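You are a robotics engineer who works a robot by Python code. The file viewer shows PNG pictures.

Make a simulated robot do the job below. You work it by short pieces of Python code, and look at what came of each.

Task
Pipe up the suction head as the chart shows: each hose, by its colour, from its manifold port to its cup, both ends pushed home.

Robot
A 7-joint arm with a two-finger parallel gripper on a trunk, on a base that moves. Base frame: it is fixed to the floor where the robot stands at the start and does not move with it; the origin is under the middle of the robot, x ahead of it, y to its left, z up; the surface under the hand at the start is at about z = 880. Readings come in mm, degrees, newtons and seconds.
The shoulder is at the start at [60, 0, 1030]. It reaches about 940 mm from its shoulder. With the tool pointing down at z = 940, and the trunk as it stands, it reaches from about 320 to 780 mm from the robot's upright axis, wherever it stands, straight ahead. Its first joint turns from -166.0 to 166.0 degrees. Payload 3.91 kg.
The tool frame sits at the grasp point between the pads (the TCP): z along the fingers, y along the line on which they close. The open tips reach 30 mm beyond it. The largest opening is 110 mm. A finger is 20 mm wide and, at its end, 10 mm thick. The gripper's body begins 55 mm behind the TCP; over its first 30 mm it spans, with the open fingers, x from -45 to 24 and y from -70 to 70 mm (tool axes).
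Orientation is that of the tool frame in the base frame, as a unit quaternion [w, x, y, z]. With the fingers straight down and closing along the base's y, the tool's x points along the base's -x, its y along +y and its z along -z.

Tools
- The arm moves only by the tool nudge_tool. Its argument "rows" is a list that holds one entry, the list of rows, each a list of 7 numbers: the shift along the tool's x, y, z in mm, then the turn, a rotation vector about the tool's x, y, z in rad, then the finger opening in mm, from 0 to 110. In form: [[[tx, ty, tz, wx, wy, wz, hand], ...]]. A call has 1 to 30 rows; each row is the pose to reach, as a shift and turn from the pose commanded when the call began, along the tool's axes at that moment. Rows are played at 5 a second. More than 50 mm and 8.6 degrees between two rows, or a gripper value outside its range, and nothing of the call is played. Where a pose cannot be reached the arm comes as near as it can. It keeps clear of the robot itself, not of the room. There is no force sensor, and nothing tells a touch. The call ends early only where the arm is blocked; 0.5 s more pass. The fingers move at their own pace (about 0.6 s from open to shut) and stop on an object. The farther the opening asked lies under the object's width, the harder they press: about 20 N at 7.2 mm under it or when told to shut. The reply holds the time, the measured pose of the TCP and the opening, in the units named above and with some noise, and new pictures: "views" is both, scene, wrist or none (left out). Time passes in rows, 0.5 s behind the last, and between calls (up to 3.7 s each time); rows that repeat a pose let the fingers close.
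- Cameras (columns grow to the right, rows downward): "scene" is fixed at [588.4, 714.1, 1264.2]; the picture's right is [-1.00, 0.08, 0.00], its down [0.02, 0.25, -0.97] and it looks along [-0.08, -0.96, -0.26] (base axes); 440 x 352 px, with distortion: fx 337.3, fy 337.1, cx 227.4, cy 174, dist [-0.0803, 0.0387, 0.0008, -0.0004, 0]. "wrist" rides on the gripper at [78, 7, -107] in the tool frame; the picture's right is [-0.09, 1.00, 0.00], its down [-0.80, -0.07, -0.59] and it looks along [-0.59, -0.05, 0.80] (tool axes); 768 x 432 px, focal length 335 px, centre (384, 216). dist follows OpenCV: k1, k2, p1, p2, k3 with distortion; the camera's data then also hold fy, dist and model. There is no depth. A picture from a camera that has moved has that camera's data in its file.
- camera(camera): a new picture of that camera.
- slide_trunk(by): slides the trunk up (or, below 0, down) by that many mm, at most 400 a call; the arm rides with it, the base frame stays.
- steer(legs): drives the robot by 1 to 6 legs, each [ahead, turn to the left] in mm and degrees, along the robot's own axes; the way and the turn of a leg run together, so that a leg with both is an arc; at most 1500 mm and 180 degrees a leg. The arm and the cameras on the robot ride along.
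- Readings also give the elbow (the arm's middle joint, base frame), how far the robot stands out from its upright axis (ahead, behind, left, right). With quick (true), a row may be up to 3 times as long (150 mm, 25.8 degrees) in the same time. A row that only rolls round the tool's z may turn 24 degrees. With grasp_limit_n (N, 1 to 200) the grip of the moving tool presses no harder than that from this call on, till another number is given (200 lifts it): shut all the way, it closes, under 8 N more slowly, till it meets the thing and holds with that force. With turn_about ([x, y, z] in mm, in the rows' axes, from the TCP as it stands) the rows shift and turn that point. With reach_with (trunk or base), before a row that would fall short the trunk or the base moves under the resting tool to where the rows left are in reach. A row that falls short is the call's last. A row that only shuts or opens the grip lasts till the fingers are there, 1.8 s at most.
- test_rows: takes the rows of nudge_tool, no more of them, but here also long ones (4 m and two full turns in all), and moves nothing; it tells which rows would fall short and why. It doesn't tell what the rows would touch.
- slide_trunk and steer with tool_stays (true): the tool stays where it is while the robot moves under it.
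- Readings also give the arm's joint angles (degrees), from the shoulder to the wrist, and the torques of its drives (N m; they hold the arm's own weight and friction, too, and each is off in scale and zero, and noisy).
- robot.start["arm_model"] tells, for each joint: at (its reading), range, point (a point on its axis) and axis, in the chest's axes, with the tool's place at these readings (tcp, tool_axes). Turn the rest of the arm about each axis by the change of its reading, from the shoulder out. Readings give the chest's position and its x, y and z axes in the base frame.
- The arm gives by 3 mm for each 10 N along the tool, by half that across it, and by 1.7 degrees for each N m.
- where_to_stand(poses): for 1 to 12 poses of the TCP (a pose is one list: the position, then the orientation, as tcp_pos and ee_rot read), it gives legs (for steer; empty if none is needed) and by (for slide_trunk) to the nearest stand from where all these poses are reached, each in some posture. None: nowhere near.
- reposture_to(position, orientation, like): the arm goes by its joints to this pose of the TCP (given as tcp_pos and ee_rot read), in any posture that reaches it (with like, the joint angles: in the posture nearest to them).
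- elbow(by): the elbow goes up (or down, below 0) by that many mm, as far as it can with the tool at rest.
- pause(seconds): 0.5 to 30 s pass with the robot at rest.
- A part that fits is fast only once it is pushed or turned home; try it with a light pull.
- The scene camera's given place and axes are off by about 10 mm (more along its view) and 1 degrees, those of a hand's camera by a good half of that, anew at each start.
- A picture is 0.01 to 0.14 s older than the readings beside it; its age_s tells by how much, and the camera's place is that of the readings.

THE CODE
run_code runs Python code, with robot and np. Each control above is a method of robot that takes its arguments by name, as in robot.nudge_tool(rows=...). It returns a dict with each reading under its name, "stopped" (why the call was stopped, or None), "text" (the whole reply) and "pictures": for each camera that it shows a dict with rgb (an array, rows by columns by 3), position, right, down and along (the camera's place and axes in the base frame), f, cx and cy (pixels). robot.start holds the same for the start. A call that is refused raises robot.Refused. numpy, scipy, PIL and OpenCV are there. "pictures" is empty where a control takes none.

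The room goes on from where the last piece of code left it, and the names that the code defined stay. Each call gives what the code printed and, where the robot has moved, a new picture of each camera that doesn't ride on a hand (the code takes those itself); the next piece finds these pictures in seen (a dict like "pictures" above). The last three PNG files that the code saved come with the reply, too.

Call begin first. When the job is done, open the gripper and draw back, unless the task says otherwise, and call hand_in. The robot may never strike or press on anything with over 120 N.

Request:
begin()

```text
The code runs in /workdir/runs/start0.
time_s: 0.0
tcp_pos: [307.7, -273.5, 1185.5]
ee_rot: [0.0, 0.0, 1.0, 0.0]
gripper_width: 109.8
joint angles: [-36.5, -14.2, -71.3, 102.6, -13.6, 82.3, -32.4]
joint torques: [-0.4, 2.11, 1.69, -5.78, 0.02, 0.0, -0.04]
elbow: [18.6, -78.5, 1404.1]
trunk travel left (down, up): [-475.0, 135.0]
robot x, y, heading: [2.1, -4.7, -0.1]
stands out: [362.0, 250.0, 258.0, 343.0]
chest position: [-0.3, -0.1, 1030.6]
chest axes: [[1.0, 0.0, 0.0], [0.0, 1.0, 0.0], [0.0, 0.0, 1.0]]
at 0 s; pictures: scene
```

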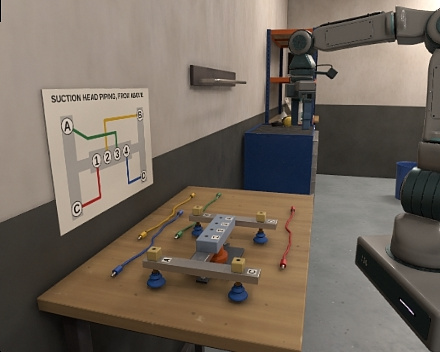

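```python
from PIL import Image
import json
print({k:v for k,v in robot.start.items() if k not in ('pictures',)})
r=robot.camera(camera='wrist')
print(r['text'])
p=r['pictures']['wrist']
print({k:v for k,v in p.items() if k!='rgb'})
Image.fromarray(p['rgb']).save('w.png')
s=robot.camera(camera='scene')['pictures']['scene']
print({k:v for k,v in s.items() if k!='rgb'})
Image.fromarray(s['rgb']).resize((1320,1056),Image.LANCZOS).save('s.png')
```

```text
{'stopped': None, 'text': 'time_s: 0.0\ntcp_pos: [307.7, -273.5, 1185.5]\nee_rot: [0.0, 0.0, 1.0, 0.0]\ngripper_width: 109.8\njoint angles: [-36.5, -14.2, -71.3, 102.6, -13.6, 82.3, -32.4]\njoint torques: [-0.4, 2.11, 1.69, -5.78, 0.02, 0.0, -0.04]\nelbow: [18.6, -78.5, 1404.1]\ntrunk travel left (down, up): [-475.0, 135.0]\nrobot x, y, heading: [2.1, -4.7, -0.1]\nstands out: [362.0, 250.0, 258.0, 343.0]\nchest position: [-0.3, -0.1, 1030.6]\nchest axes: [[1.0, 0.0, 0.0], [0.0, 1.0, 0.0], [0.0, 0.0, 1.0]]', 'time_s': 0.0, 'tcp_pos': [307.7, -273.5, 1185.5], 'ee_rot': [0.0, 0.0, 1.0, 0.0], 'gripper_width': 109.8, 'joint angles': [-36.5, -14.2, -71.3, 102.6, -13.6, 82.3, -32.4], 'joint torques': [-0.4, 2.11, 1.69, -5.78, 0.02, 0.0, -0.04], 'elbow': [18.6, -78.5, 1404.1], 'trunk travel left (down, up)': [-475.0, 135.0], 'robot x, y, heading': [2.1, -4.7, -0.1], 'stands out': [362.0, 250.0, 258.0, 343.0], 'chest position': [-0.3, -0.1, 1030.6], 'chest axes': [[1.0, 0.0, 0.0], [0.0, 1.0, 0.0], [0.0, 0.0, 1.0]], 'arm_model': {'at': [-36.49, -14.19, -71.32, 102.59, -13.56, 82.25, -32.42], 'range': [[-164.0, 164.0], [-84.0, 118.0], [-147.0, 147.0], [2.0, 147.0], [-164.0, 164.0], [-115.0, 115.0], [-172.0, 172.0]], 'point': [[60.0, 0.0, -159.9], [60.0, 0.0, 0.1], [37.5, -16.6, 110.6], [15.8, -77.2, 371.4], [108.9, -146.8, 392.8], [308.0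, -273.3, 360.7], [308.0, -273.3, 290.7]], 'axis': [[0.0, 0.0, -1.0], [-0.5946, 0.804, 0.0], [-0.1971, -0.1458, 0.9695], [0.548, 0.8036, 0.2323], [0.8364, -0.5314, -0.1346], [0.5363, 0.844, 0.0], [0.0001, -0.0001, -1.0]], 'slides': [False, False, False, False, False, False, False], 'tcp': [308.0, -273.3, 155.7], 'tool_axes': [[-1.0, 0.0002, -0.0001], [0.0002, 1.0, -0.0001], [0.0001, -0.0001, -1.0]]}}
taken
{'position': array([ 228.7, -265.6, 1292.4]), 'right': array([ 8.750e-02,  9.962e-01, -2.000e-04]), 'down': array([ 0.8009, -0.0703,  0.5947]), 'along': array([ 0.5924, -0.0522, -0.8039]), 'f': 334.7, 'cx': 384.0, 'cy': 216.0, 'age_s': 0.097}
{'position': array([ 588.4,  714.1, 1264.2]), 'right': array([-0.9969,  0.0783,  0.    ]), 'down': array([ 0.02  ,  0.2543, -0.9669]), 'along': array([-0.0757, -0.9639, -0.2551]), 'f': 337.3, 'cx': 227.4, 'cy': 174.0, 'fy': 337.1, 'dist': array([-0.0803,  0.0387,  0.0008, -0.0004,  0.    ]), 'model': 'radial', 'age_s': 0.071}
at 0 s; pictures: w.png, s.png
```

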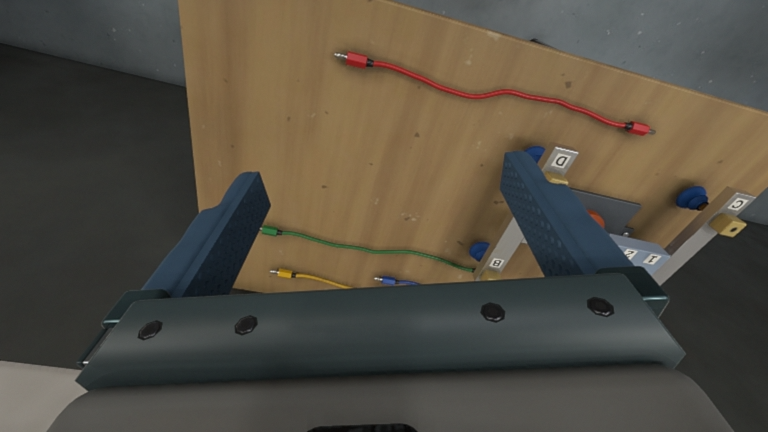

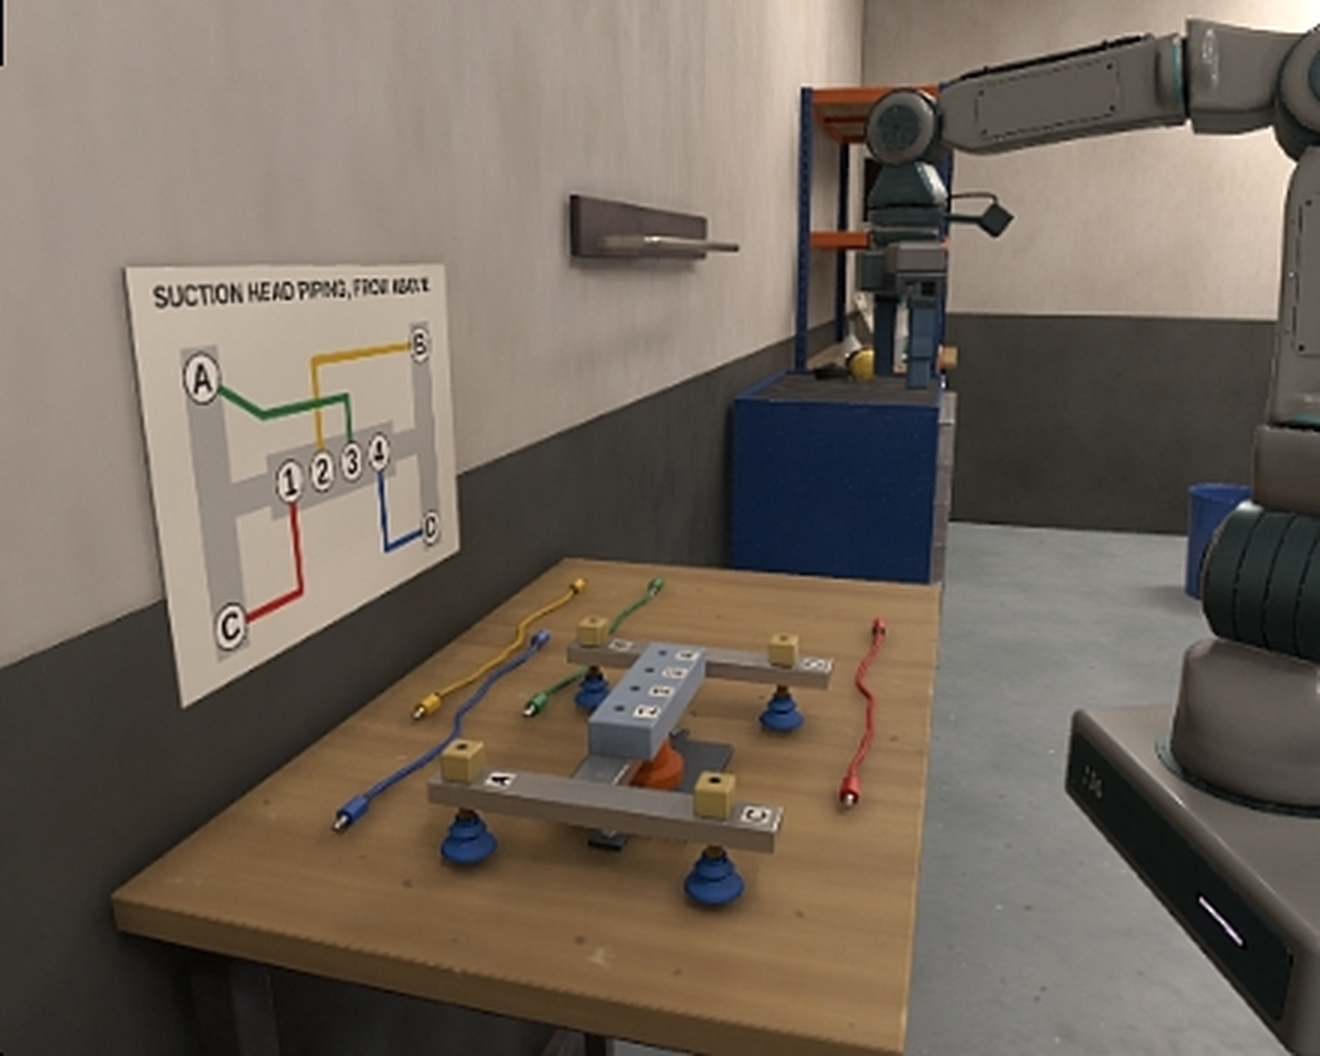

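```python
import cv2
from scipy.spatial.transform import Rotation as Rot, Slerp
np.set_printoptions(precision=2,suppress=True,linewidth=150)
def q2R(q): return Rot.from_quat([q[1],q[2],q[3],q[0]]).as_matrix()
def R2q(R):
    q=Rot.from_matrix(R).as_quat(); return [q[3],q[0],q[1],q[2]]
def ray(p,u,v):
    if 'dist' in p:
        K=np.array([[p['f'],0,p['cx']],[0,p['fy'],p['cy']],[0,0,1]])
        x,y=cv2.undistortPoints(np.array([[[u,v]]],float),K,np.array(p['dist']))[0,0]
    else:
        x=(u-p['cx'])/p['f']; y=(v-p['cy'])/p['f']
    d=p['along']+x*p['right']+y*p['down']
    return np.array(p['position']),d/np.linalg.norm(d)
def onz(p,u,v,z):
    o,d=ray(p,u,v); return o+d*(z-o[2])/d[2]
def proj(p,X):
    d=np.array(X)-p['position']; z=d@p['along']; x=d@p['right']/z; y=d@p['down']/z
    if 'dist' in p:
        k1,k2,p1,p2,k3=p['dist']; r2=x*x+y*y; s=1+k1*r2+k2*r2*r2
        x,y=x*s+2*p1*x*y+p2*(r2+2*x*x),y*s+p1*(r2+2*y*y)+2*p2*x*y
        return np.array([p['cx']+p['f']*x,p['cy']+p['fy']*y])
    return np.array([p['cx']+p['f']*x,p['cy']+p['f']*y])
def tri(rays):
    A=np.zeros((3,3));b=np.zeros(3)
    for o,d in rays:
        M=np.eye(3)-np.outer(d,d);A+=M;b+=M@o
    X=np.linalg.solve(A,b)
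    return X,[np.linalg.norm(np.cross(X-o,d)) for o,d in rays]
s0=s; w0=p
for n,(u,v) in dict(red1=(850,795),red2=(879,625),blue1=(345,815),blue2=(541,637),yel1=(425,708),yel2=(578,586),gr1=(535,705),gr2=(655,585),t1=(113,900),t2=(562,560),t3=(940,587),t4=(905,1050)).items():
    print(n,onz(s,u/3,v/3,885))
for n,(u,v) in dict(A=(462,746),C=(714,780),B=(592,621),D=(784,638),p1=(619,708),p4=(663,653)).items():
    print(n,onz(s,u/3,v/3,970))
print(onz(p,357,60,887),onz(p,638,128,887))
print(tri([ray(s,714/3,780/3),ray(p,733,228)]))
```

```text
red1 [415.01  68.68 885.  ]
red2 [ 300.93 -274.44  885.  ]
blue1 [776.2   69.89 885.  ]
blue2 [ 656.91 -267.83  885.  ]
yel1 [ 748.39 -104.21  885.  ]
yel2 [ 622.34 -431.71  885.  ]
gr1 [ 653.1  -103.95  885.  ]
gr2 [ 531.1  -428.46  885.  ]
t1 [896.4  162.67 885.  ]
t2 [ 645.12 -539.64  885.  ]
t3 [ 194.53 -393.41  885.  ]
t4 [445.97 315.41 885.  ]
A [680.39 136.34 970.  ]
C [528.68 189.8  970.  ]
B [601.2  -81.39 970.  ]
D [448.7  -30.51 970.  ]
p1 [581.88  88.25 970.  ]
p4 [546.51  -6.87 970.  ]
[ 308.22 -303.02  887.  ] [417.9   39.29 887.  ]
(array([529.62, 157.78, 954.91]), [np.float64(5.08574471464278), np.float64(5.0857447146426615)])
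at 0 s; pictures: none, as the robot has not moved
```

```python
class S: pass
st=S(); st.pos=np.array([307.7,-273.5,1185.5]); st.R=q2R([0,0,1,0]); st.g=110; st.last=None
pics={}
def Rz(a): return Rot.from_euler('z',a,degrees=True).as_matrix()
def Ry(a): return Rot.from_euler('y',a,degrees=True).as_matrix()
def Rx(a): return Rot.from_euler('x',a,degrees=True).as_matrix()
R0=q2R([0,0,1,0])
def mkrows(way,step=40,astep=7.5,p0=None,Rs=None):
    # way: list of (pos,R,g)
    p0=st.pos if p0 is None else p0; Rs=st.R if Rs is None else Rs
    rows=[];pa,Ra=p0,Rs
    for (pb,Rb,g) in way:
        pb=np.array(pb,float)
        rv=Rot.from_matrix(Ra.T@Rb).as_rotvec()
        n=max(1,int(np.ceil(max(np.linalg.norm(pb-pa)/step,np.degrees(np.linalg.norm(rv))/astep))))
        for i in range(1,n+1):
            t=i/n; rows.append((pa+(pb-pa)*t,Ra@Rot.from_rotvec(rv*t).as_matrix(),g))
        pa,Ra=pb,Rb
    return rows
def rel(rows,p0,Rs):
    return [[*map(float,Rs.T@(p-p0)),*map(float,Rot.from_matrix(Rs.T@R).as_rotvec()),float(g)] for p,R,g in rows]
def report(r,tag=''):
    R=q2R(r['ee_rot']); e=np.array(r['tcp_pos'])-st.pos
    ea=np.degrees(Rot.from_matrix(R@st.R.T).as_rotvec())
    print(tag,'t',r['time_s'],'tcp',r['tcp_pos'],'err',e,'aerr',ea,'g',r['gripper_width'],'stop',r['stopped'],'J',r['joint angles'])
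def play(rows,views=None,quiet=False,**kw):
    r=None
    while rows:
        ch,rows=rows[:30],rows[30:]
        a=dict(rows=[rel(ch,st.pos,st.R)],**kw)
        if views and not rows: a['views']=views
        r=robot.nudge_tool(**a)
        st.pos,st.R,st.g=ch[-1]; st.last=r
        if r['stopped']:
            print('STOPPED',r['text']); report(r)
            st.pos=np.array(r['tcp_pos']); st.R=q2R(r['ee_rot']); raise RuntimeError('stopped')
    if not quiet: report(r)
    return r
def go(pos=None,R=None,g=None,step=40,astep=7.5,hold=0,**kw):
    pos=st.pos if pos is None else np.array(pos,float); R=st.R if R is None else R; g=st.g if g is None else g
    rows=mkrows([(pos,R,g)],step,astep); rows+= [rows[-1]]*hold
    return play(rows,**kw)
def test(way):
    rows=[(np.array(p,float),R,g) for p,R,g in way]
    r=robot.test_rows(rows=[rel(rows,st.pos,st.R)]); print(r['text']); return r
def snap(name,cam='wrist',scale=2,save=True):
    p=robot.camera(camera=cam)['pictures'][cam]; p=dict(p)
    if st.last is not None: p['tcp']=np.array(st.last['tcp_pos']); p['R']=q2R(st.last['ee_rot']); p['g']=st.last['gripper_width']
    pics[name]=p
    if save:
        im=Image.fromarray(p['rgb']); im.resize((im.width*scale,im.height*scale),Image.LANCZOS).save(name+'.png')
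    return p
def crop(name,u0,v0,u1,v1,scale=6,out=None):
    im=Image.fromarray(pics[name]['rgb']).crop((u0,v0,u1,v1)); im.resize((im.width*scale,im.height*scale),Image.BICUBIC).save(out or name+'_c.png')
pics['w0']=w0; pics['s0']=s0
RT=Rz(-19.7)@R0
go([430,70,1170],RT,hold=2); snap('a1')
go([530,30,1170],RT,hold=2); snap('a2')
go([470,-200,1150],RT,hold=2); snap('a3')
```

```text
t 2.6 tcp [428.5, 70.2, 1171.3] err [-1.5  0.2  1.3] aerr [-0.09  0.13  0.  ] g 109.8 stop None J [-39.0, -2.1, -27.2, 103.6, -1.1, 78.5, 31.7]
 t 4.1 tcp [530.4, 30.5, 1170.1] err [0.4 0.5 0.1] aerr [-0.09  0.13  0.  ] g 109.8 stop None J [-30.8, 14.8, -34.0, 86.0, 8.1, 81.9, 16.1]
 t 5.8 tcp [471.8, -198.8, 1153.1] err [1.8 1.2 3.1] aerr [-0.09  0.13  0.25] g 109.8 stop None J [-8.2, 13.5, -41.1, 91.6, 8.8, 78.4, -14.4]
at 6 s; pictures: scene, a1.png, a2.png, a3.png
```

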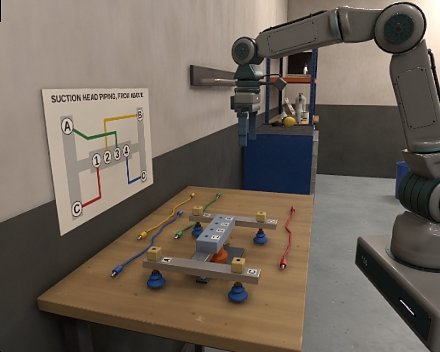

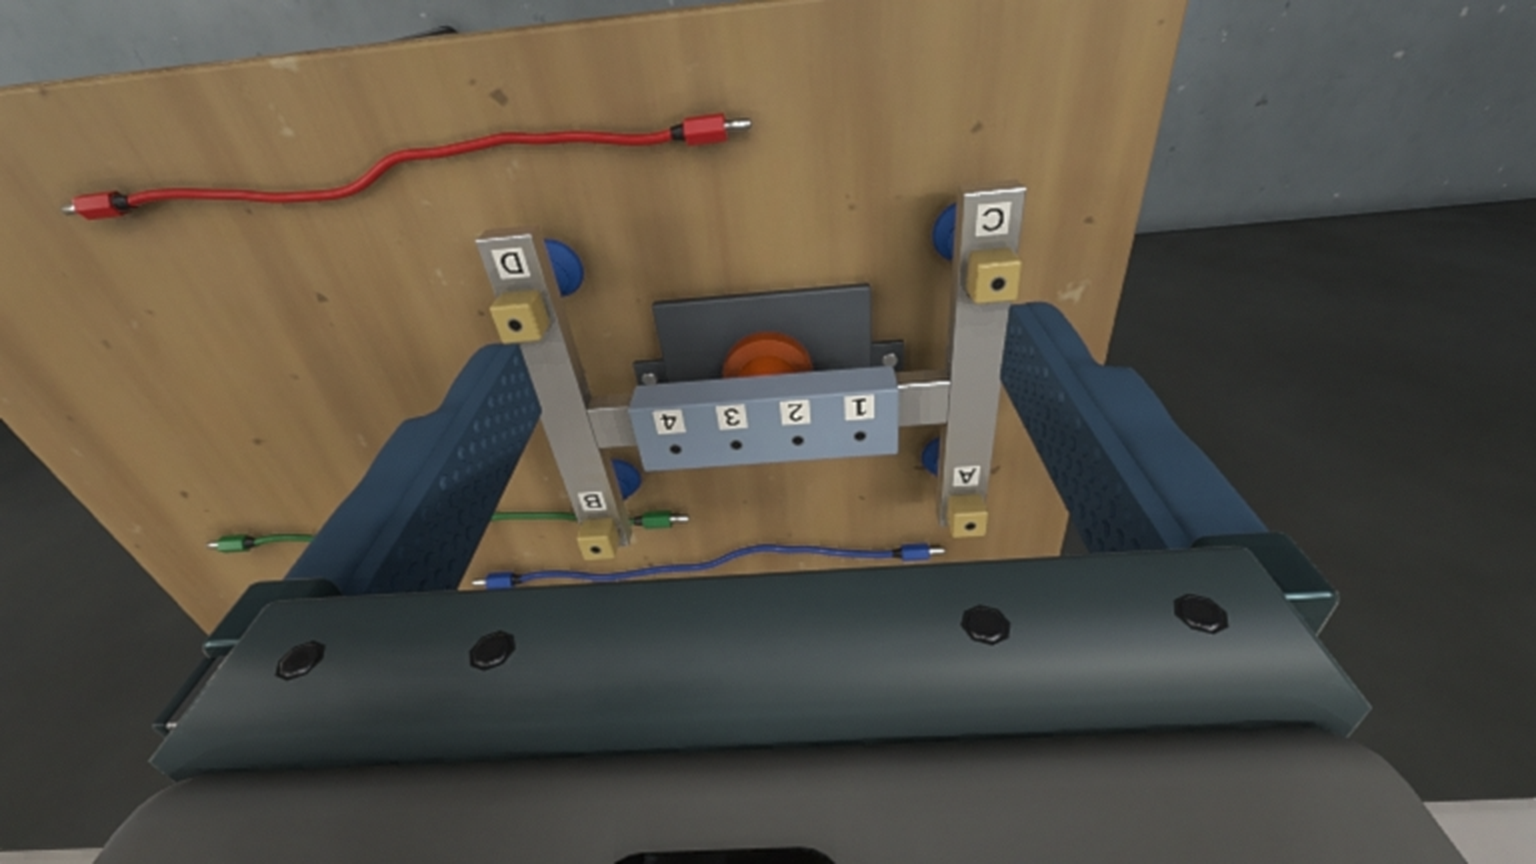

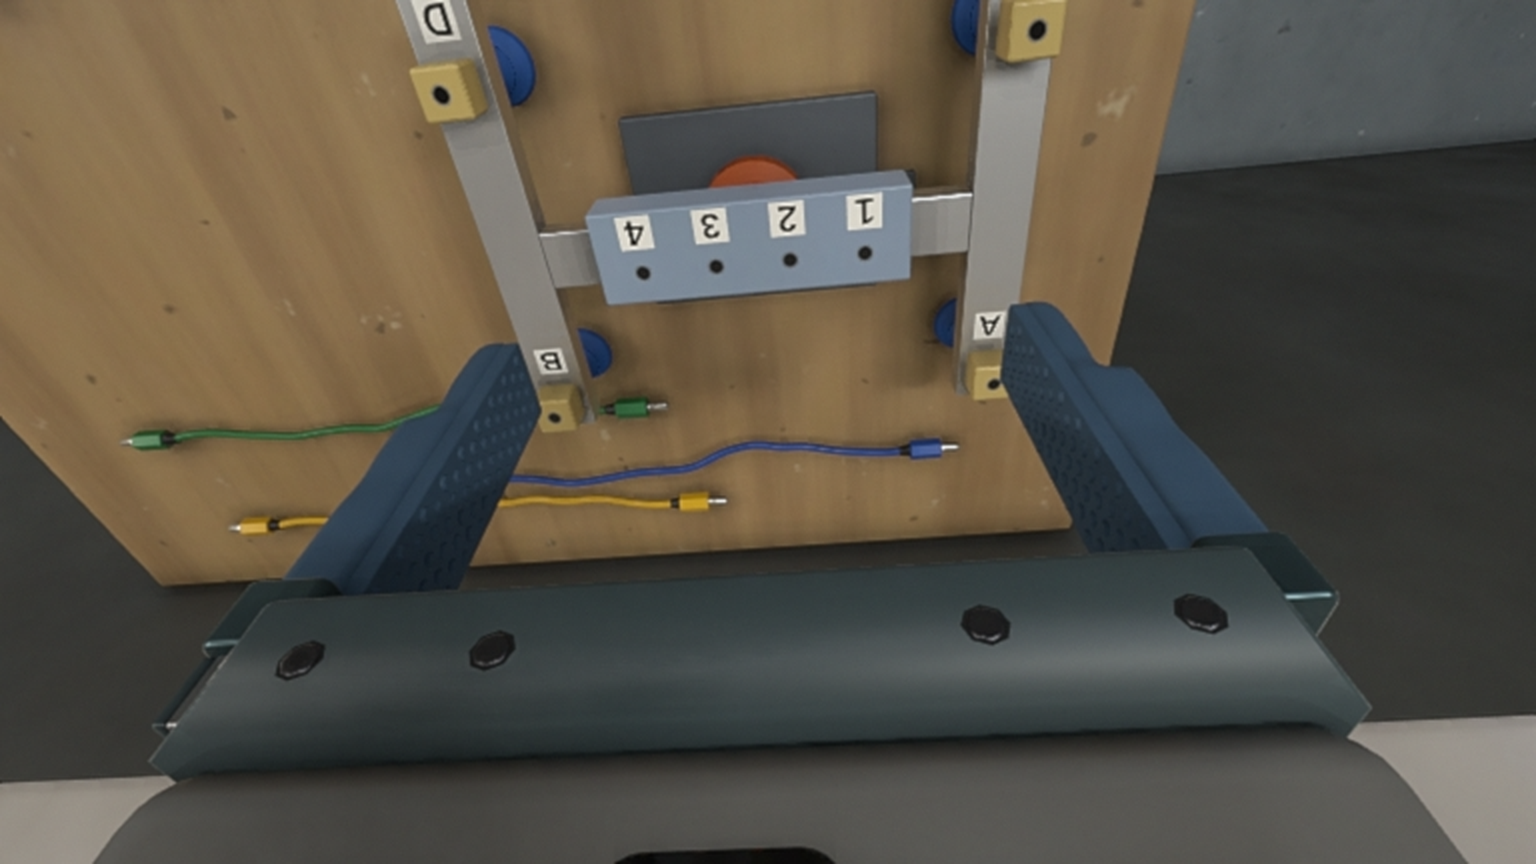

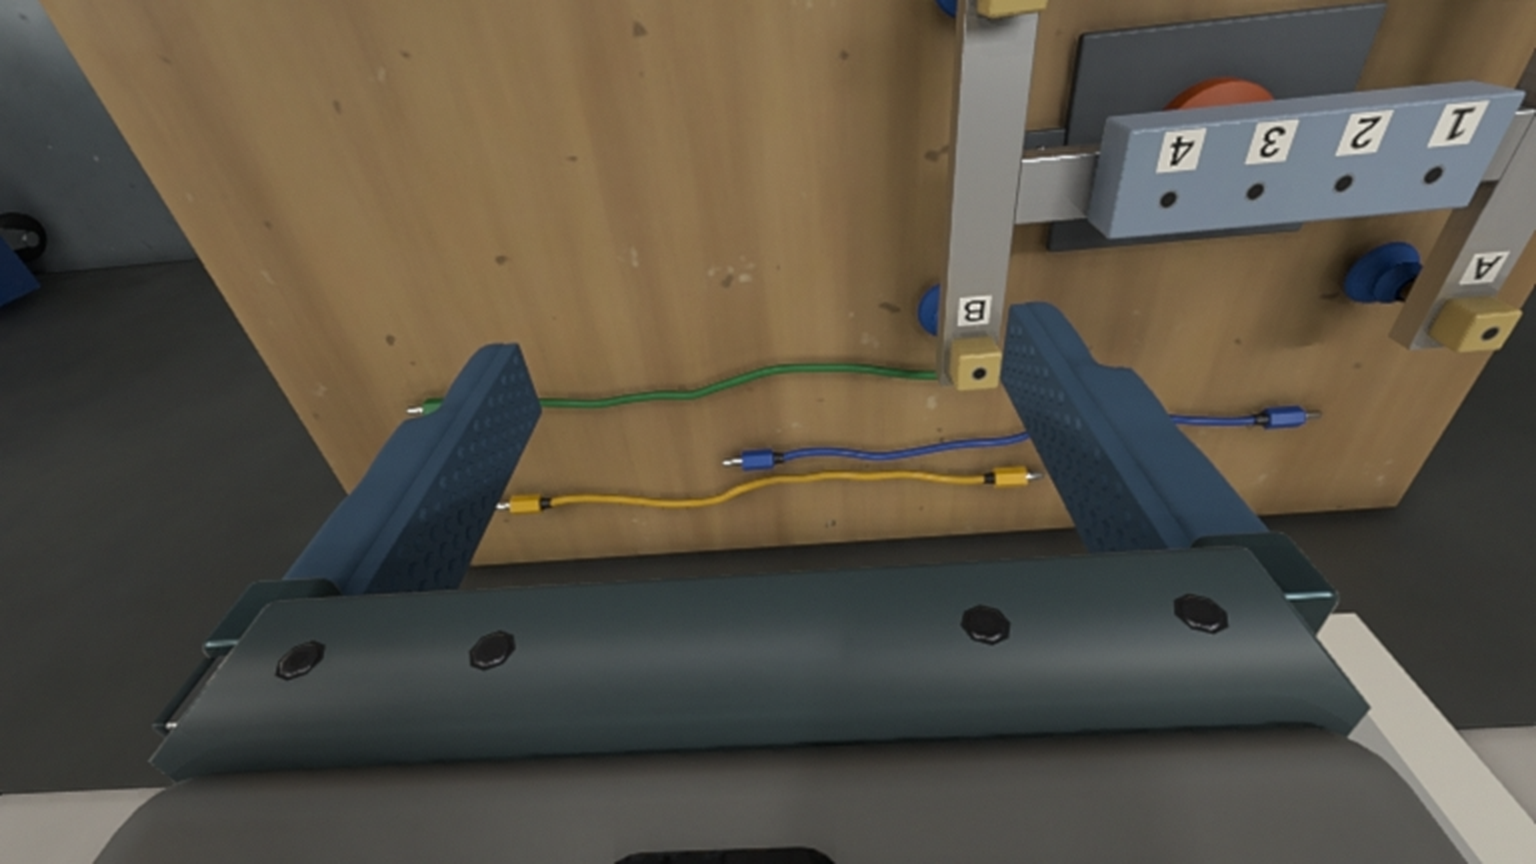

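```python
obs={'a1':dict(p1=(860,436),p2=(797,440),p3=(736,445),p4=(675,449),A=(970,526),B=(595,549),C=(998,283),D=(515,325)),
'a2':dict(p1=(865,253),p2=(790,260),p3=(716,266),p4=(643,273),A=(993,384),B=(555,417),C=(1038,30),D=(441,95)),
'a3':dict(p1=(1433,175),p2=(1343,183),p3=(1255,191),p4=(1168,200),A=(1490,333),B=(979,373))}
H={}
for k in ['p1','p2','p3','p4','A','B','C','D']:
    X,e=tri([ray(pics[n],(o[k][0]-.5)/2,(o[k][1]-.5)/2) for n,o in obs.items() if k in o]); H[k]=X; print(k,X,np.array(e))
for i in range(4):
    r=robot.camera(camera='wrist'); p=r['pictures']['wrist']; print(p['position'].tolist(),p['right'].tolist(),p['along'].tolist(),r.keys())
for i in range(4):
    r=robot.pause(seconds=0.5); print(r['tcp_pos'],r['ee_rot'],r['gripper_width'],r['joint angles'],r['joint torques'])
    p=robot.camera(camera='wrist')['pictures']['wrist']; print(p['position'].tolist(),p['right'].tolist())
```

```text
p1 [589.32  54.4  968.6 ] [0.31 0.59 0.88]
p2 [577.4   20.2  968.37] [0.63 0.41 0.9 ]
p3 [565.52 -13.71 968.48] [0.32 0.66 0.88]
p4 [553.89 -47.85 968.26] [0.67 0.59 1.18]
A [692.32  93.39 962.85] [0.33 0.73 0.86]
B [ 610.7  -142.66  961.41] [0.68 0.79 1.19]
C [532.14 149.88 961.68] [0.08 0.08]
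D [449.82 -86.93 961.93] [0.14 0.14]
[401.3, -166.3, 1260.4] [0.4157, 0.9095, -0.0016] [0.5394, -0.248, -0.8047] dict_keys(['stopped', 'text', 'taken', 'pictures'])
[401.3, -166.3, 1260.4] [0.4157, 0.9095, -0.0016] [0.5394, -0.248, -0.8047] dict_keys(['stopped', 'text', 'taken', 'pictures'])
[401.3, -166.3, 1260.4] [0.4157, 0.9095, -0.0016] [0.5394, -0.248, -0.8047] dict_keys(['stopped', 'text', 'taken', 'pictures'])
[401.3, -166.3, 1260.4] [0.4157, 0.9095, -0.0016] [0.5394, -0.248, -0.8047] dict_keys(['stopped', 'text', 'taken', 'pictures'])
[471.9, -198.7, 1153.1] [-0.001, 0.169, 0.986, -0.001] 109.8 [-8.2, 13.4, -41.1, 91.6, 8.8, 78.3, -14.3] [-0.62, -12.39, -1.06, -6.06, 0.02, 0.05, -0.03]
[401.5, -166.0, 1260.3] [0.4161, 0.9093, -0.0025]
[472.0, -198.6, 1153.1] [-0.001, 0.169, 0.986, -0.001] 109.8 [-8.2, 13.4, -41.1, 91.6, 8.8, 78.3, -14.3] [-0.48, -12.36, -1.04, -6.12, 0.04, 0.01, -0.03]
[401.5, -165.9, 1260.3] [0.4161, 0.9093, -0.0024]
[472.0, -198.6, 1153.1] [-0.001, 0.169, 0.986, -0.001] 109.8 [-8.2, 13.4, -41.1, 91.6, 8.8, 78.3, -14.3] [-0.22, -12.16, -1.17, -6.03, 0.02, -0.01, -0.02]
[401.5, -166.0, 1260.3] [0.4161, 0.9093, -0.0025]
[472.0, -198.7, 1153.1] [-0.001, 0.169, 0.986, -0.001] 109.8 [-8.2, 13.4, -41.1, 91.6, 8.8, 78.3, -14.3] [-0.55, -12.41, -1.12, -6.06, 0.01, -0.01, -0.06]
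[401.5, -166.0, 1260.3] [0.4162, 0.9092, -0.0025]
at 8 s; pictures: scene
```

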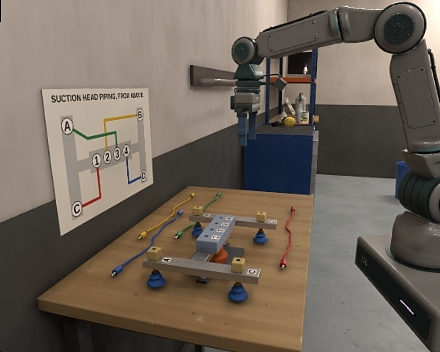

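```python
def RR(psi,beta,roll=0): return Rz(psi)@Ry(-beta)@Rx(roll)@R0
O=np.array([571.5,3.2,0]); PS=-19.1
V=Rz(PS)@[1,0,0]; U=Rz(PS)@[0,1,0]; Z=np.array([0,0,1.])
def W(u,v,z): return O+u*U+v*V+z*Z
def uvz(X): X=np.array(X)-O; return np.array([X@U,X@V,X[2]])
for k in H: print(k,uvz(H[k]))
def snap(name,cam='wrist',scale=2,save=True,settle=0.5):
    r=robot.nudge_tool(rows=[[[0,0,0,0,0,0,float(st.g)]]],views=cam); st.last=r
    p=dict(r['pictures'][cam]); p['tcp']=np.array(r['tcp_pos']); p['R']=q2R(r['ee_rot']); p['g']=r['gripper_width']; p['J']=r['joint angles']
    pics[name]=p
    if save:
        im=Image.fromarray(p['rgb']); im.resize((im.width*scale,im.height*scale),Image.LANCZOS).save(name+'.png')
    return p
camT=np.array([78,7,-107.])
def lookpose(X,R,dist,ang=20):
    # put X at 'dist' from camera, 'ang' degrees from tool z toward -x
    d=np.array([-np.sin(np.radians(ang)),0,np.cos(np.radians(ang))])
    return np.array(X)-R@(camT+d*dist)
C0=W(0,0,968)
plan=[(PS,0,250),(PS,25,280),(PS+45,0,250),(PS+90,0,260),(PS+90,-30,250),(PS+90,25,290),(PS,-25,250),(PS-45,0,250),(PS-90,0,260),(PS-90,-30,250),(PS-90,25,290)]
for i,(ps,b,d) in enumerate(plan):
    R=RR(ps,b); X=lookpose(C0,R,d); print(ps,b,X,uvz(X),'cam z',(X+R@camT)[2])
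test([(lookpose(C0,RR(ps,b),d),RR(ps,b),110) for ps,b,d in plan])
```

```text
p1 [ 54.21   0.08 968.6 ]
p2 [ 17.99   0.01 968.37]
p3 [-17.93  -0.12 968.48]
p4 [-54.     0.07 968.26]
A [124.76  84.66 962.85]
B [-125.     84.77  961.41]
C [125.72 -85.19 961.68]
D [-124.98  -85.49  961.93]
-19.1 0 [ 562.12   -0.96 1095.92] [  -7.     -7.51 1095.92] cam z 1202.9231551964772
-19.1 25 [ 491.65   23.44 1101.98] [  -7.    -82.08 1101.98] cam z 1165.9898987322333
25.9 0 [ 567.81   -6.38 1095.92] [ -10.26   -0.36 1095.92] cam z 1202.9231551964772
70.9 0 [ 574.54   -9.41 1105.32] [ -10.93    7.   1105.32] cam z 1212.3200814043362
70.9 -30 [ 596.92   55.21 1082.54] [  57.46    7.   1082.54] cam z 1214.2019382530518
70.9 25 [ 548.94  -83.33 1109.05] [ -89.15    7.   1109.05] cam z 1173.0609665440986
-19.1 -25 [ 613.87  -18.88 1087.11] [  -7.     47.26 1087.11] cam z 1217.0486745229364
-64.1 0 [ 561.92    6.89 1095.92] [   0.36  -10.26 1095.92] cam z 1202.9231551964772
-109.1 0 [ 568.46   15.81 1105.32] [  10.93   -7.   1105.32] cam z 1212.3200814043362
-109.1 -30 [ 546.08  -48.81 1082.54] [ -57.46   -7.   1082.54] cam z 1214.2019382530518
-109.1 25 [ 594.06   89.73 1109.05] [  89.15   -7.   1109.05] cam z 1173.0609665440986
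every row is in reach
at 8 s; pictures: scene
```

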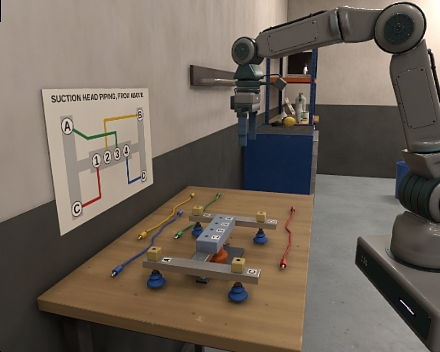

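```python
for i,(ps,b,d) in enumerate(plan):
    R=RR(ps,b); go(lookpose(C0,R,d),R,hold=2); snap('c%d'%i,save=False)
    snap('cs%d'%i,cam='scene',save=False)
def sheet(names,out,cols=3,sc=0.75):
    ims=[Image.fromarray(pics[n]['rgb']) for n in names]; w,h=int(ims[0].width*sc),int(ims[0].height*sc)
    S_=Image.new('RGB',(w*cols,h*((len(ims)+cols-1)//cols)))
    for i,im in enumerate(ims): S_.paste(im.resize((w,h),Image.LANCZOS),(w*(i%cols),h*(i//cols)))
    S_.save(out)
sheet(['c%d'%i for i in range(11)],'sheet.png')
sheet(['cs%d'%i for i in range(11)],'sheet2.png',cols=4,sc=1)
```

```text
t 9.7 tcp [564.8, -3.9, 1095.2] err [ 2.68 -2.94 -0.72] aerr [ 0.25  0.07 -0.01] g 109.8 stop None J [-24.9, 22.1, -34.0, 89.1, 12.9, 72.9, 8.1]
 t 12.0 tcp [493.4, 22.7, 1105.2] err [ 1.75 -0.74  3.22] aerr [ 0.16  0.03 -0.2 ] g 109.8 stop None J [-42.8, -2.5, -33.6, 118.1, -18.9, 43.1, 39.7]
 t 14.5 tcp [565.7, -6.2, 1097.0] err [-2.11  0.18  1.08] aerr [0.22 0.05 0.12] g 109.8 stop None J [-24.9, 22.5, -34.5, 88.7, 13.4, 73.1, -37.6]
 t 16.8 tcp [575.3, -8.5, 1104.5] err [ 0.76  0.91 -0.82] aerr [ 0.04 -0.25  0.3 ] g 109.8 stop None J [-17.3, 21.8, -24.8, 86.1, 9.4, 73.9, -79.7]
 t 18.8 tcp [595.2, 55.8, 1082.7] err [-1.72  0.59  0.16] aerr [ 0.12 -0.3   0.13] g 109.8 stop None J [-32.5, 36.6, -29.4, 72.4, -9.8, 87.9, -63.4]
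 t 21.6 tcp [548.2, -82.1, 1107.2] err [-0.74  1.23 -1.85] aerr [-0.31 -0.36  0.26] g 109.8 stop None J [1.9, 18.0, -22.2, 93.6, 32.9, 74.1, -104.9]
 t 25.6 tcp [613.5, -17.8, 1086.2] err [-0.37  1.08 -0.91] aerr [-0.18  0.09  0.16] g 109.8 stop None J [-12.6, 46.6, -36.9, 55.4, 26.5, 110.0, 1.8]
 t 28.0 tcp [562.7, 8.0, 1095.3] err [ 0.78  1.11 -0.62] aerr [ 0.26 -0.02 -0.07] g 109.8 stop None J [-41.6, 28.4, -58.0, 89.9, 24.9, 75.6, 44.5]
 t 30.5 tcp [568.7, 15.8, 1105.1] err [ 0.24 -0.01 -0.22] aerr [0.03 0.16 0.04] g 109.8 stop None J [-45.8, 33.6, -67.0, 86.9, 31.0, 80.3, 86.1]
 t 32.6 tcp [546.2, -49.5, 1083.5] err [ 0.12 -0.69  0.96] aerr [-0.15  0.15  0.09] g 109.8 stop None J [-26.2, 26.1, -58.3, 99.7, 52.3, 80.0, 62.1]
 t 35.7 tcp [595.7, 90.6, 1110.2] err [1.64 0.87 1.15] aerr [ 0.05 -0.17 -0.04] g 109.8 stop None J [-50.6, 48.5, -68.8, 68.3, 19.7, 93.6, 98.9]
at 36 s; pictures: scene, sheet.png, sheet2.png
```

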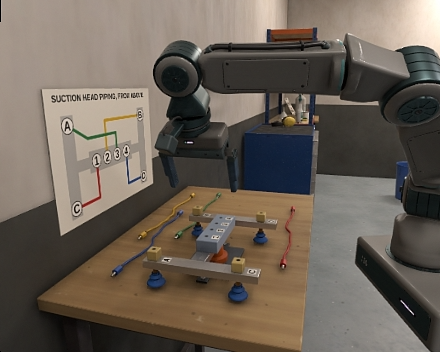

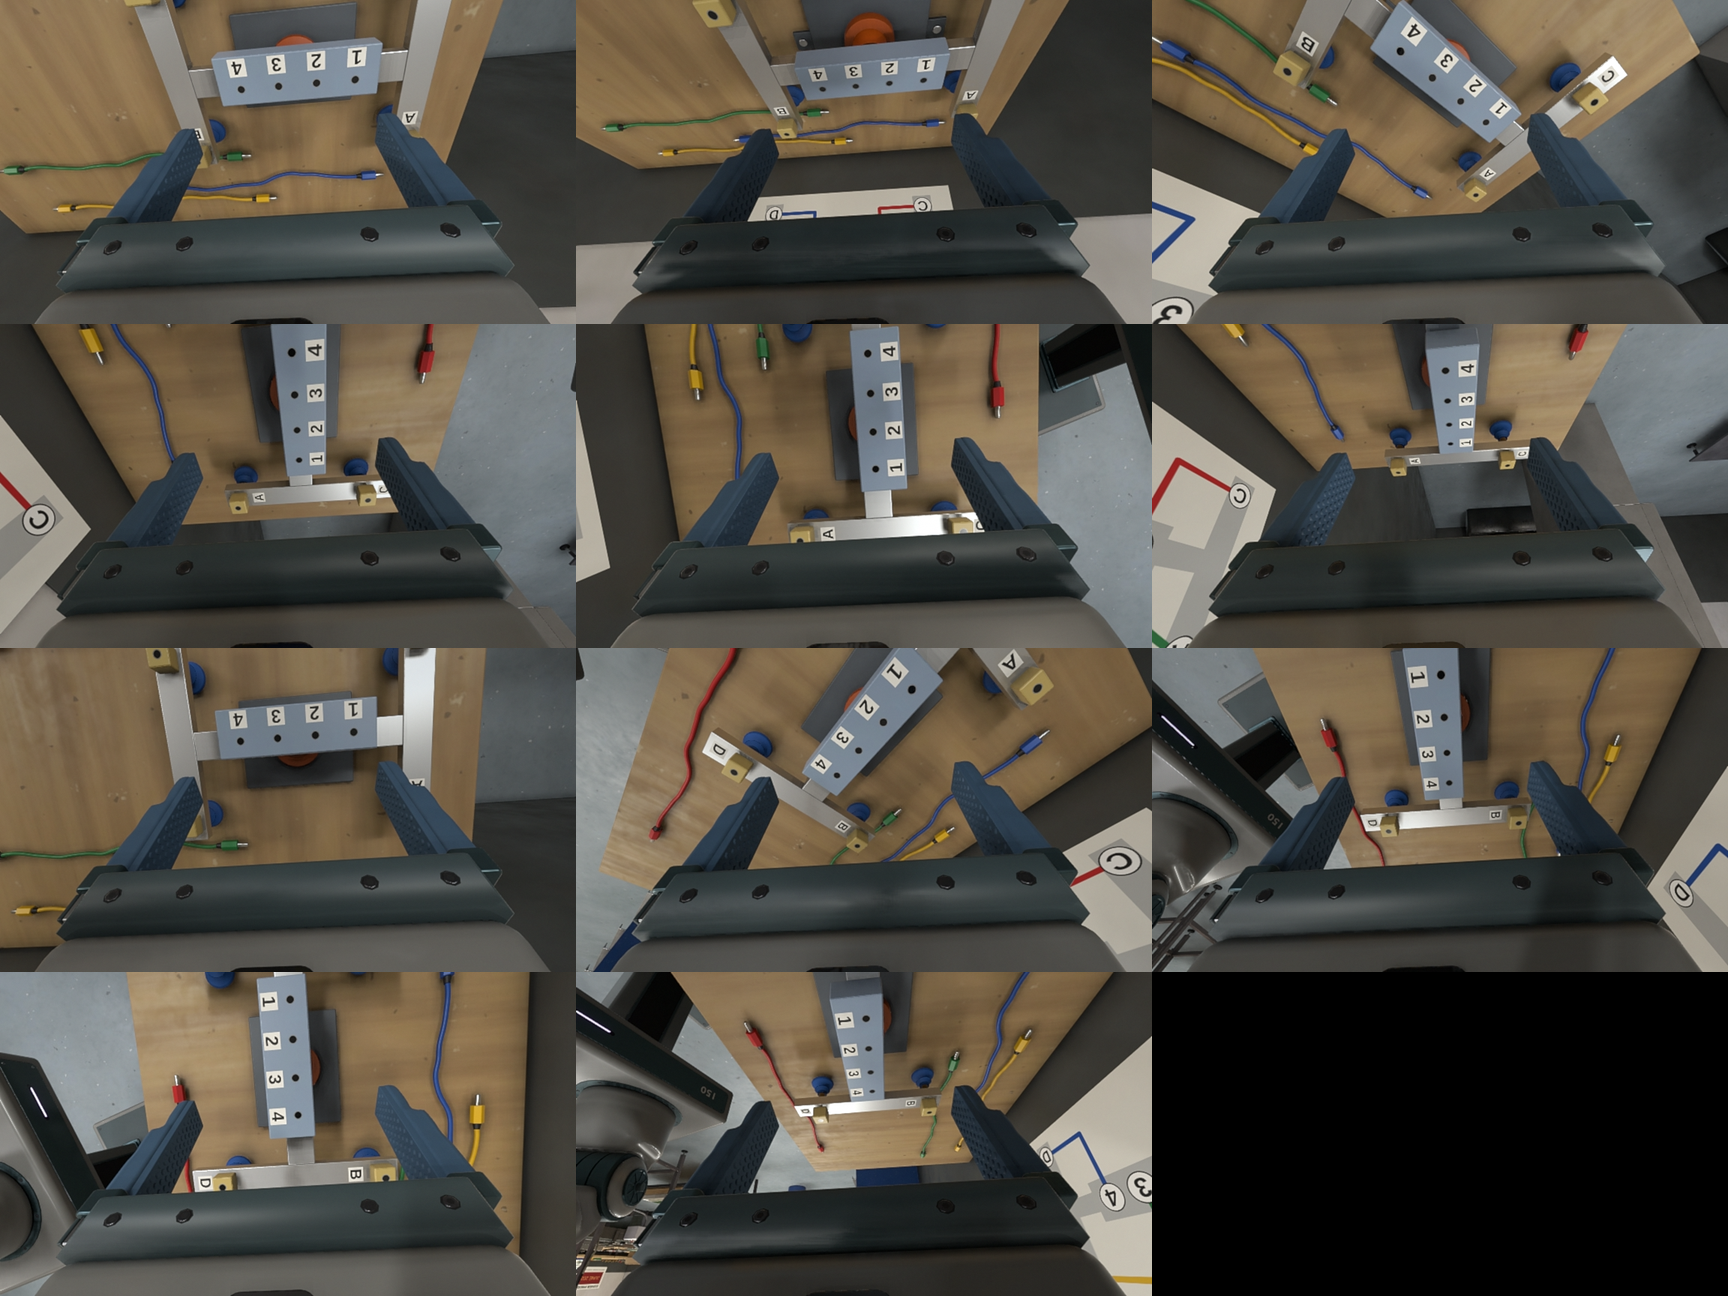

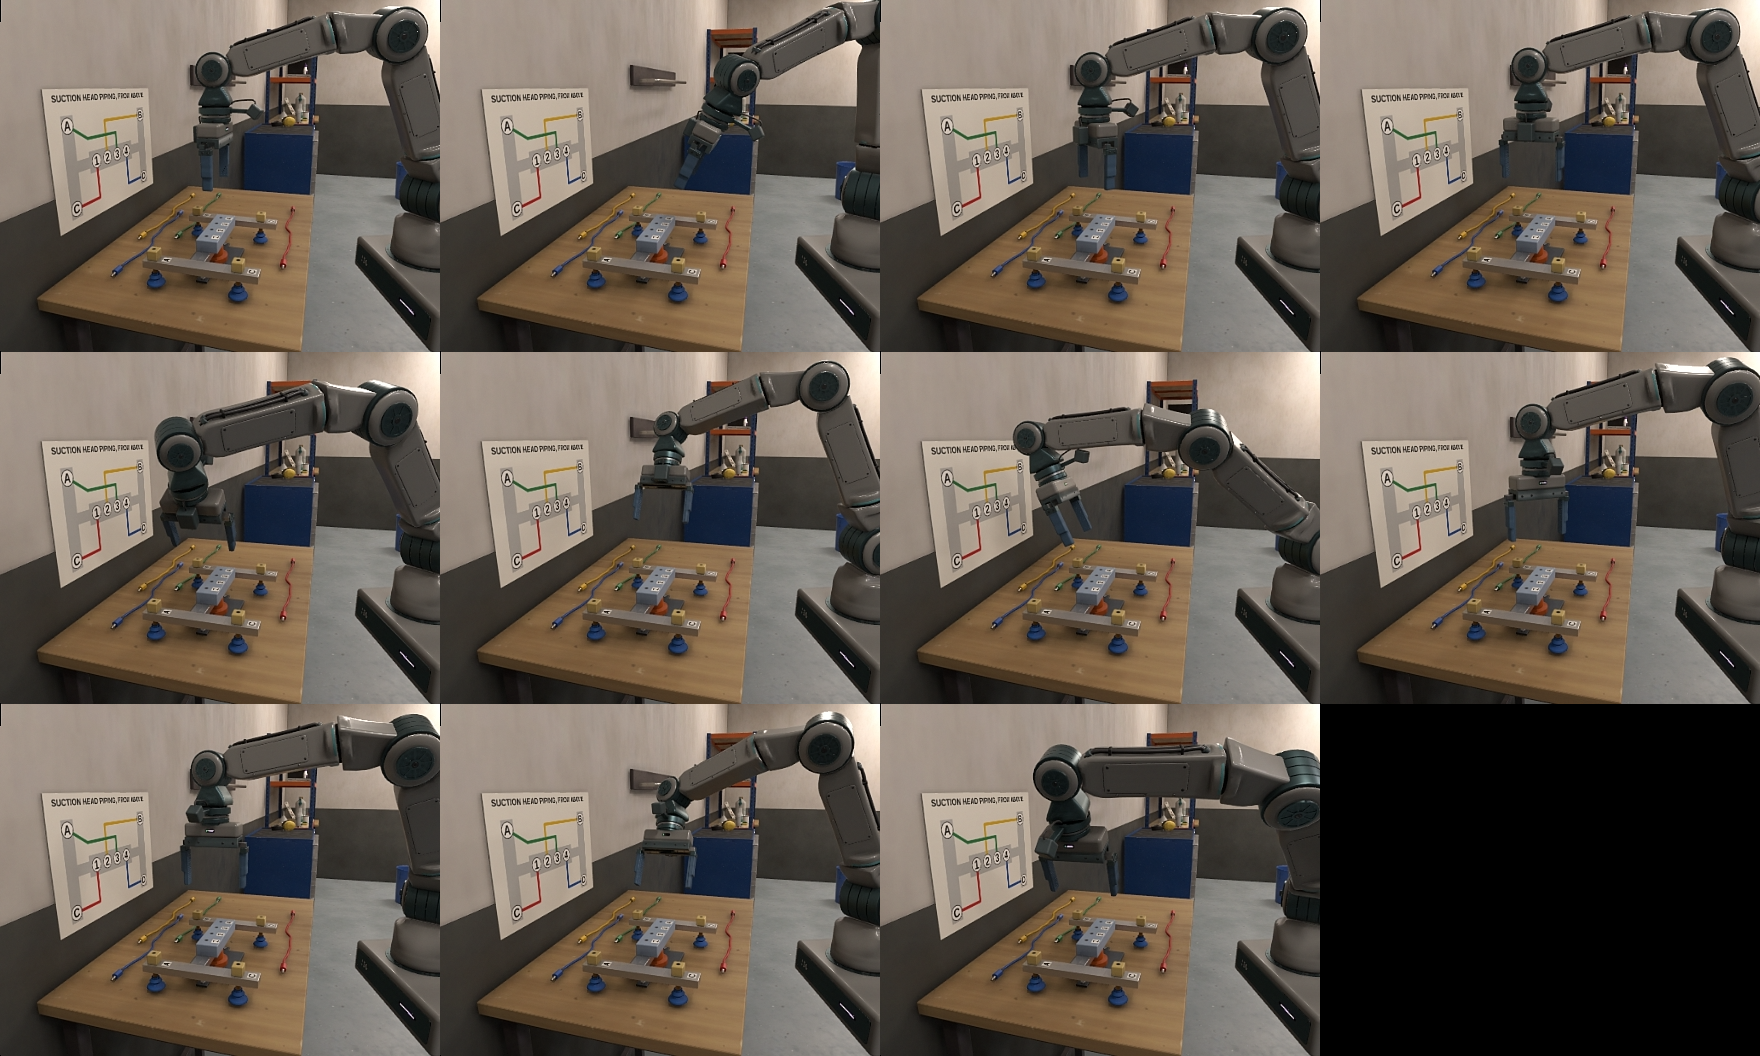

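```python
from scipy import ndimage as ndi
from scipy.optimize import least_squares
def blob(p,uv,rad,win=None):
    g=p['rgb'].astype(float).mean(2); win=int(win or rad*1.5+9)
    u,v=int(round(uv[0])),int(round(uv[1]))
    if u-win<0 or v-4<0 or u+win>=g.shape[1] or v+win>=g.shape[0]: return None
    v0=max(0,v-win); u0=u-win
    a=g[v0:v+win+1,u0:u+win+1]; bg=np.percentile(a,65)
    lab,n=ndi.label(a<bg*0.45); best=None
    for i in range(1,n+1):
        m=lab==i
        if m[0].any() or m[-1].any() or m[:,0].any() or m[:,-1].any(): continue
        ar=m.sum()
        if ar<0.25*np.pi*rad**2 or ar>2.2*np.pi*rad**2: continue
        md=ndi.binary_dilation(m,iterations=1); ring=ndi.binary_dilation(m,iterations=4)&~ndi.binary_dilation(m,iterations=2)
        b=np.median(a[ring]); lo=a[m].min(); w=np.clip((b*0.8-a)/(b*0.8-lo*1.3),0,1)*md
        cy,cx=ndi.center_of_mass(w); c=np.array([cx+u0,cy+v0]); d=np.linalg.norm(c-uv)
        if best is None or d<best[0]: best=(d,c,w.sum())
    return best
names=['a1','a2','a3']+['c%d'%i for i in range(11)]
OBS=[]
for n in names:
    p=pics[n]
    for k,X in H.items():
        uv=proj(p,X); z=(X-p['position'])@p['along']; rad=3.3*p['f']/z
        b=blob(p,uv,rad)
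        if b is not None and b[0]<12: OBS.append((n,k,b[1])); 
print(len(OBS))
keys=list(H)
def camfix(p,x):
    Rc=np.stack([p['right'],p['down'],p['along']],1); Rc=Rot.from_matrix(Rc).as_matrix()
    q=dict(p); q['position']=p['position']+Rc@x[:3]; Rn=Rc@Rot.from_rotvec(x[3:6]).as_matrix()
    q['right'],q['down'],q['along']=Rn.T; q['f']=p['f']*(1+x[6]); q['cx']=p['cx']-0.5; q['cy']=p['cy']-0.5
    return q
def res(x,fixf=True):
    out=[]; cams={n:camfix(pics[n],x[:7]) for n in names}
    for n,k,c in OBS:
        X=x[7+3*keys.index(k):][:3]; out+=list(proj(cams[n],X)-c)
    out.append(x[6]*(1e4 if fixf else 1))
    return np.array(out)
x0=np.r_[np.zeros(7),np.concatenate([H[k] for k in keys])]
for fixf in (False,True):
    sol=least_squares(res,x0,loss='soft_l1',f_scale=0.4,args=(fixf,))
    print(sol.x[:3],np.degrees(sol.x[3:6]),sol.x[6]*100,'rms',np.sqrt(np.mean(sol.fun**2)))
    for i,k in enumerate(keys): print(k,sol.x[7+3*i:][:3],uvz(sol.x[7+3*i:][:3]))
rr=sol.fun[:-1].reshape(-1,2)
for n in names: print(n,[ (k,np.round(r,1).tolist()) for (m,k,c),r in zip(OBS,rr) if m==n])
```

```text
79
[-0.82 -3.21 -5.24] [-0.42  0.27 -0.19] 1.3833333982481946 rms 0.7956386782099261
p1 [588.99  56.41 968.43] [ 56.    -0.88 968.43]
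p2 [577.34  22.16 968.48] [ 19.83  -0.69 968.48]
p3 [565.68 -12.02 968.5 ] [-16.28  -0.52 968.5 ]
p4 [554.03 -46.16 968.54] [-52.36  -0.35 968.54]
A [692.18  95.97 963.1 ] [127.15  83.68 963.1 ]
B [ 610.67 -139.51  964.05] [-122.03   83.71  964.05]
C [530.86 150.51 963.86] [125.91 -86.6  963.86]
D [450.5  -86.42 961.3 ] [-124.28  -85.01  961.3 ]
[-0.62 -3.59 -1.61] [-0.48  0.23 -0.18] 0.00015668145176956516 rms 0.804737657480268
p1 [588.93  56.29 968.5 ] [ 55.87  -0.9  968.5 ]
p2 [577.31  22.15 968.44] [ 19.81  -0.71 968.44]
p3 [565.66 -11.97 968.43] [-16.24  -0.55 968.43]
p4 [554.03 -46.07 968.47] [-52.27  -0.38 968.47]
A [691.5   95.72 963.98] [126.7   83.12 963.98]
B [ 610.73 -139.99  963.9 ] [-122.48   83.92  963.9 ]
C [530.9  150.69 963.59] [126.08 -86.63 963.59]
D [450.69 -86.12 961.51] [-123.94  -84.93  961.51]
a1 [('p1', [0.2, -0.5]), ('p2', [0.3, -0.5]), ('p3', [0.4, -0.4]), ('p4', [0.5, -0.3]), ('A', [-0.5, -0.7]), ('B', [0.4, -0.3]), ('C', [-0.3, 0.1]), ('D', [0.7, -0.0])]
a2 [('p1', [0.9, 0.5]), ('p2', [0.8, 0.5]), ('p3', [0.8, 0.5]), ('p4', [0.8, 0.6]), ('A', [0.6, 0.2]), ('B', [0.6, 0.3]), ('C', [1.1, 0.2]), ('D', [0.8, 0.9])]
a3 [('p1', [-0.3, 0.4]), ('p2', [-0.1, 0.4]), ('p3', [0.1, 0.4]), ('p4', [0.3, 0.4]), ('A', [-0.1, -0.2]), ('B', [1.2, -0.3])]
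c0 [('p1', [1.7, -0.6]), ('p2', [1.5, -0.5]), ('p3', [1.4, -0.5]), ('p4', [1.2, -0.4])]
c1 [('p1', [-0.3, 0.3]), ('p2', [-0.2, 0.3]), ('p3', [-0.3, 0.3]), ('p4', [-0.3, 0.2]), ('B', [-0.5, 0.3]), ('D', [-0.4, -0.2])]
c2 [('p1', [-0.7, -0.0]), ('p2', [-0.8, -0.0]), ('p3', [-1.0, -0.1]), ('p4', [-1.1, -0.2]), ('A', [-0.5, 0.0]), ('B', [-1.9, -0.2]), ('C', [0.1, -0.3])]
c3 [('p1', [-0.8, 0.3]), ('p2', [-0.9, 0.4]), ('p3', [-1.0, 0.5]), ('p4', [-1.2, 0.6]), ('A', [-0.2, 1.0]), ('C', [-0.0, -0.1])]
c4 [('p1', [0.7, 0.0]), ('p2', [0.6, -0.0]), ('p3', [0.4, -0.2]), ('p4', [0.4, -0.4]), ('A', [1.1, 0.7])]
c5 [('p1', [-0.3, -1.8]), ('p2', [-0.2, -1.9]), ('p3', [-0.3, -1.9]), ('p4', [-0.1, -2.0])]
c6 [('p1', [0.3, -0.7]), ('p2', [0.3, -0.6]), ('p3', [0.3, -0.5]), ('p4', [0.2, -0.5]), ('D', [-0.4, -0.2])]
c7 [('p1', [0.0, -0.0]), ('p2', [-0.1, 0.1]), ('p3', [-0.1, 0.1]), ('p4', [-0.1, 0.0]), ('A', [-0.1, 0.3]), ('B', [-0.7, -0.3]), ('D', [0.2, -0.0])]
c8 [('p1', [3.0, -0.2]), ('p2', [2.7, -0.3]), ('p3', [2.4, -0.5]), ('p4', [2.3, -0.7]), ('B', [0.7, -0.6])]
c9 [('p1', [-1.9, 0.8]), ('p2', [-1.7, 1.1]), ('p3', [-1.5, 1.3]), ('p4', [-1.3, 1.3])]
c10 [('p1', [-0.3, 1.2]), ('p2', [-0.3, 0.7]), ('p3', [-0.4, 0.5]), ('p4', [-0.4, 0.3])]
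at 36 s; pictures: none, as the robot has not moved
```

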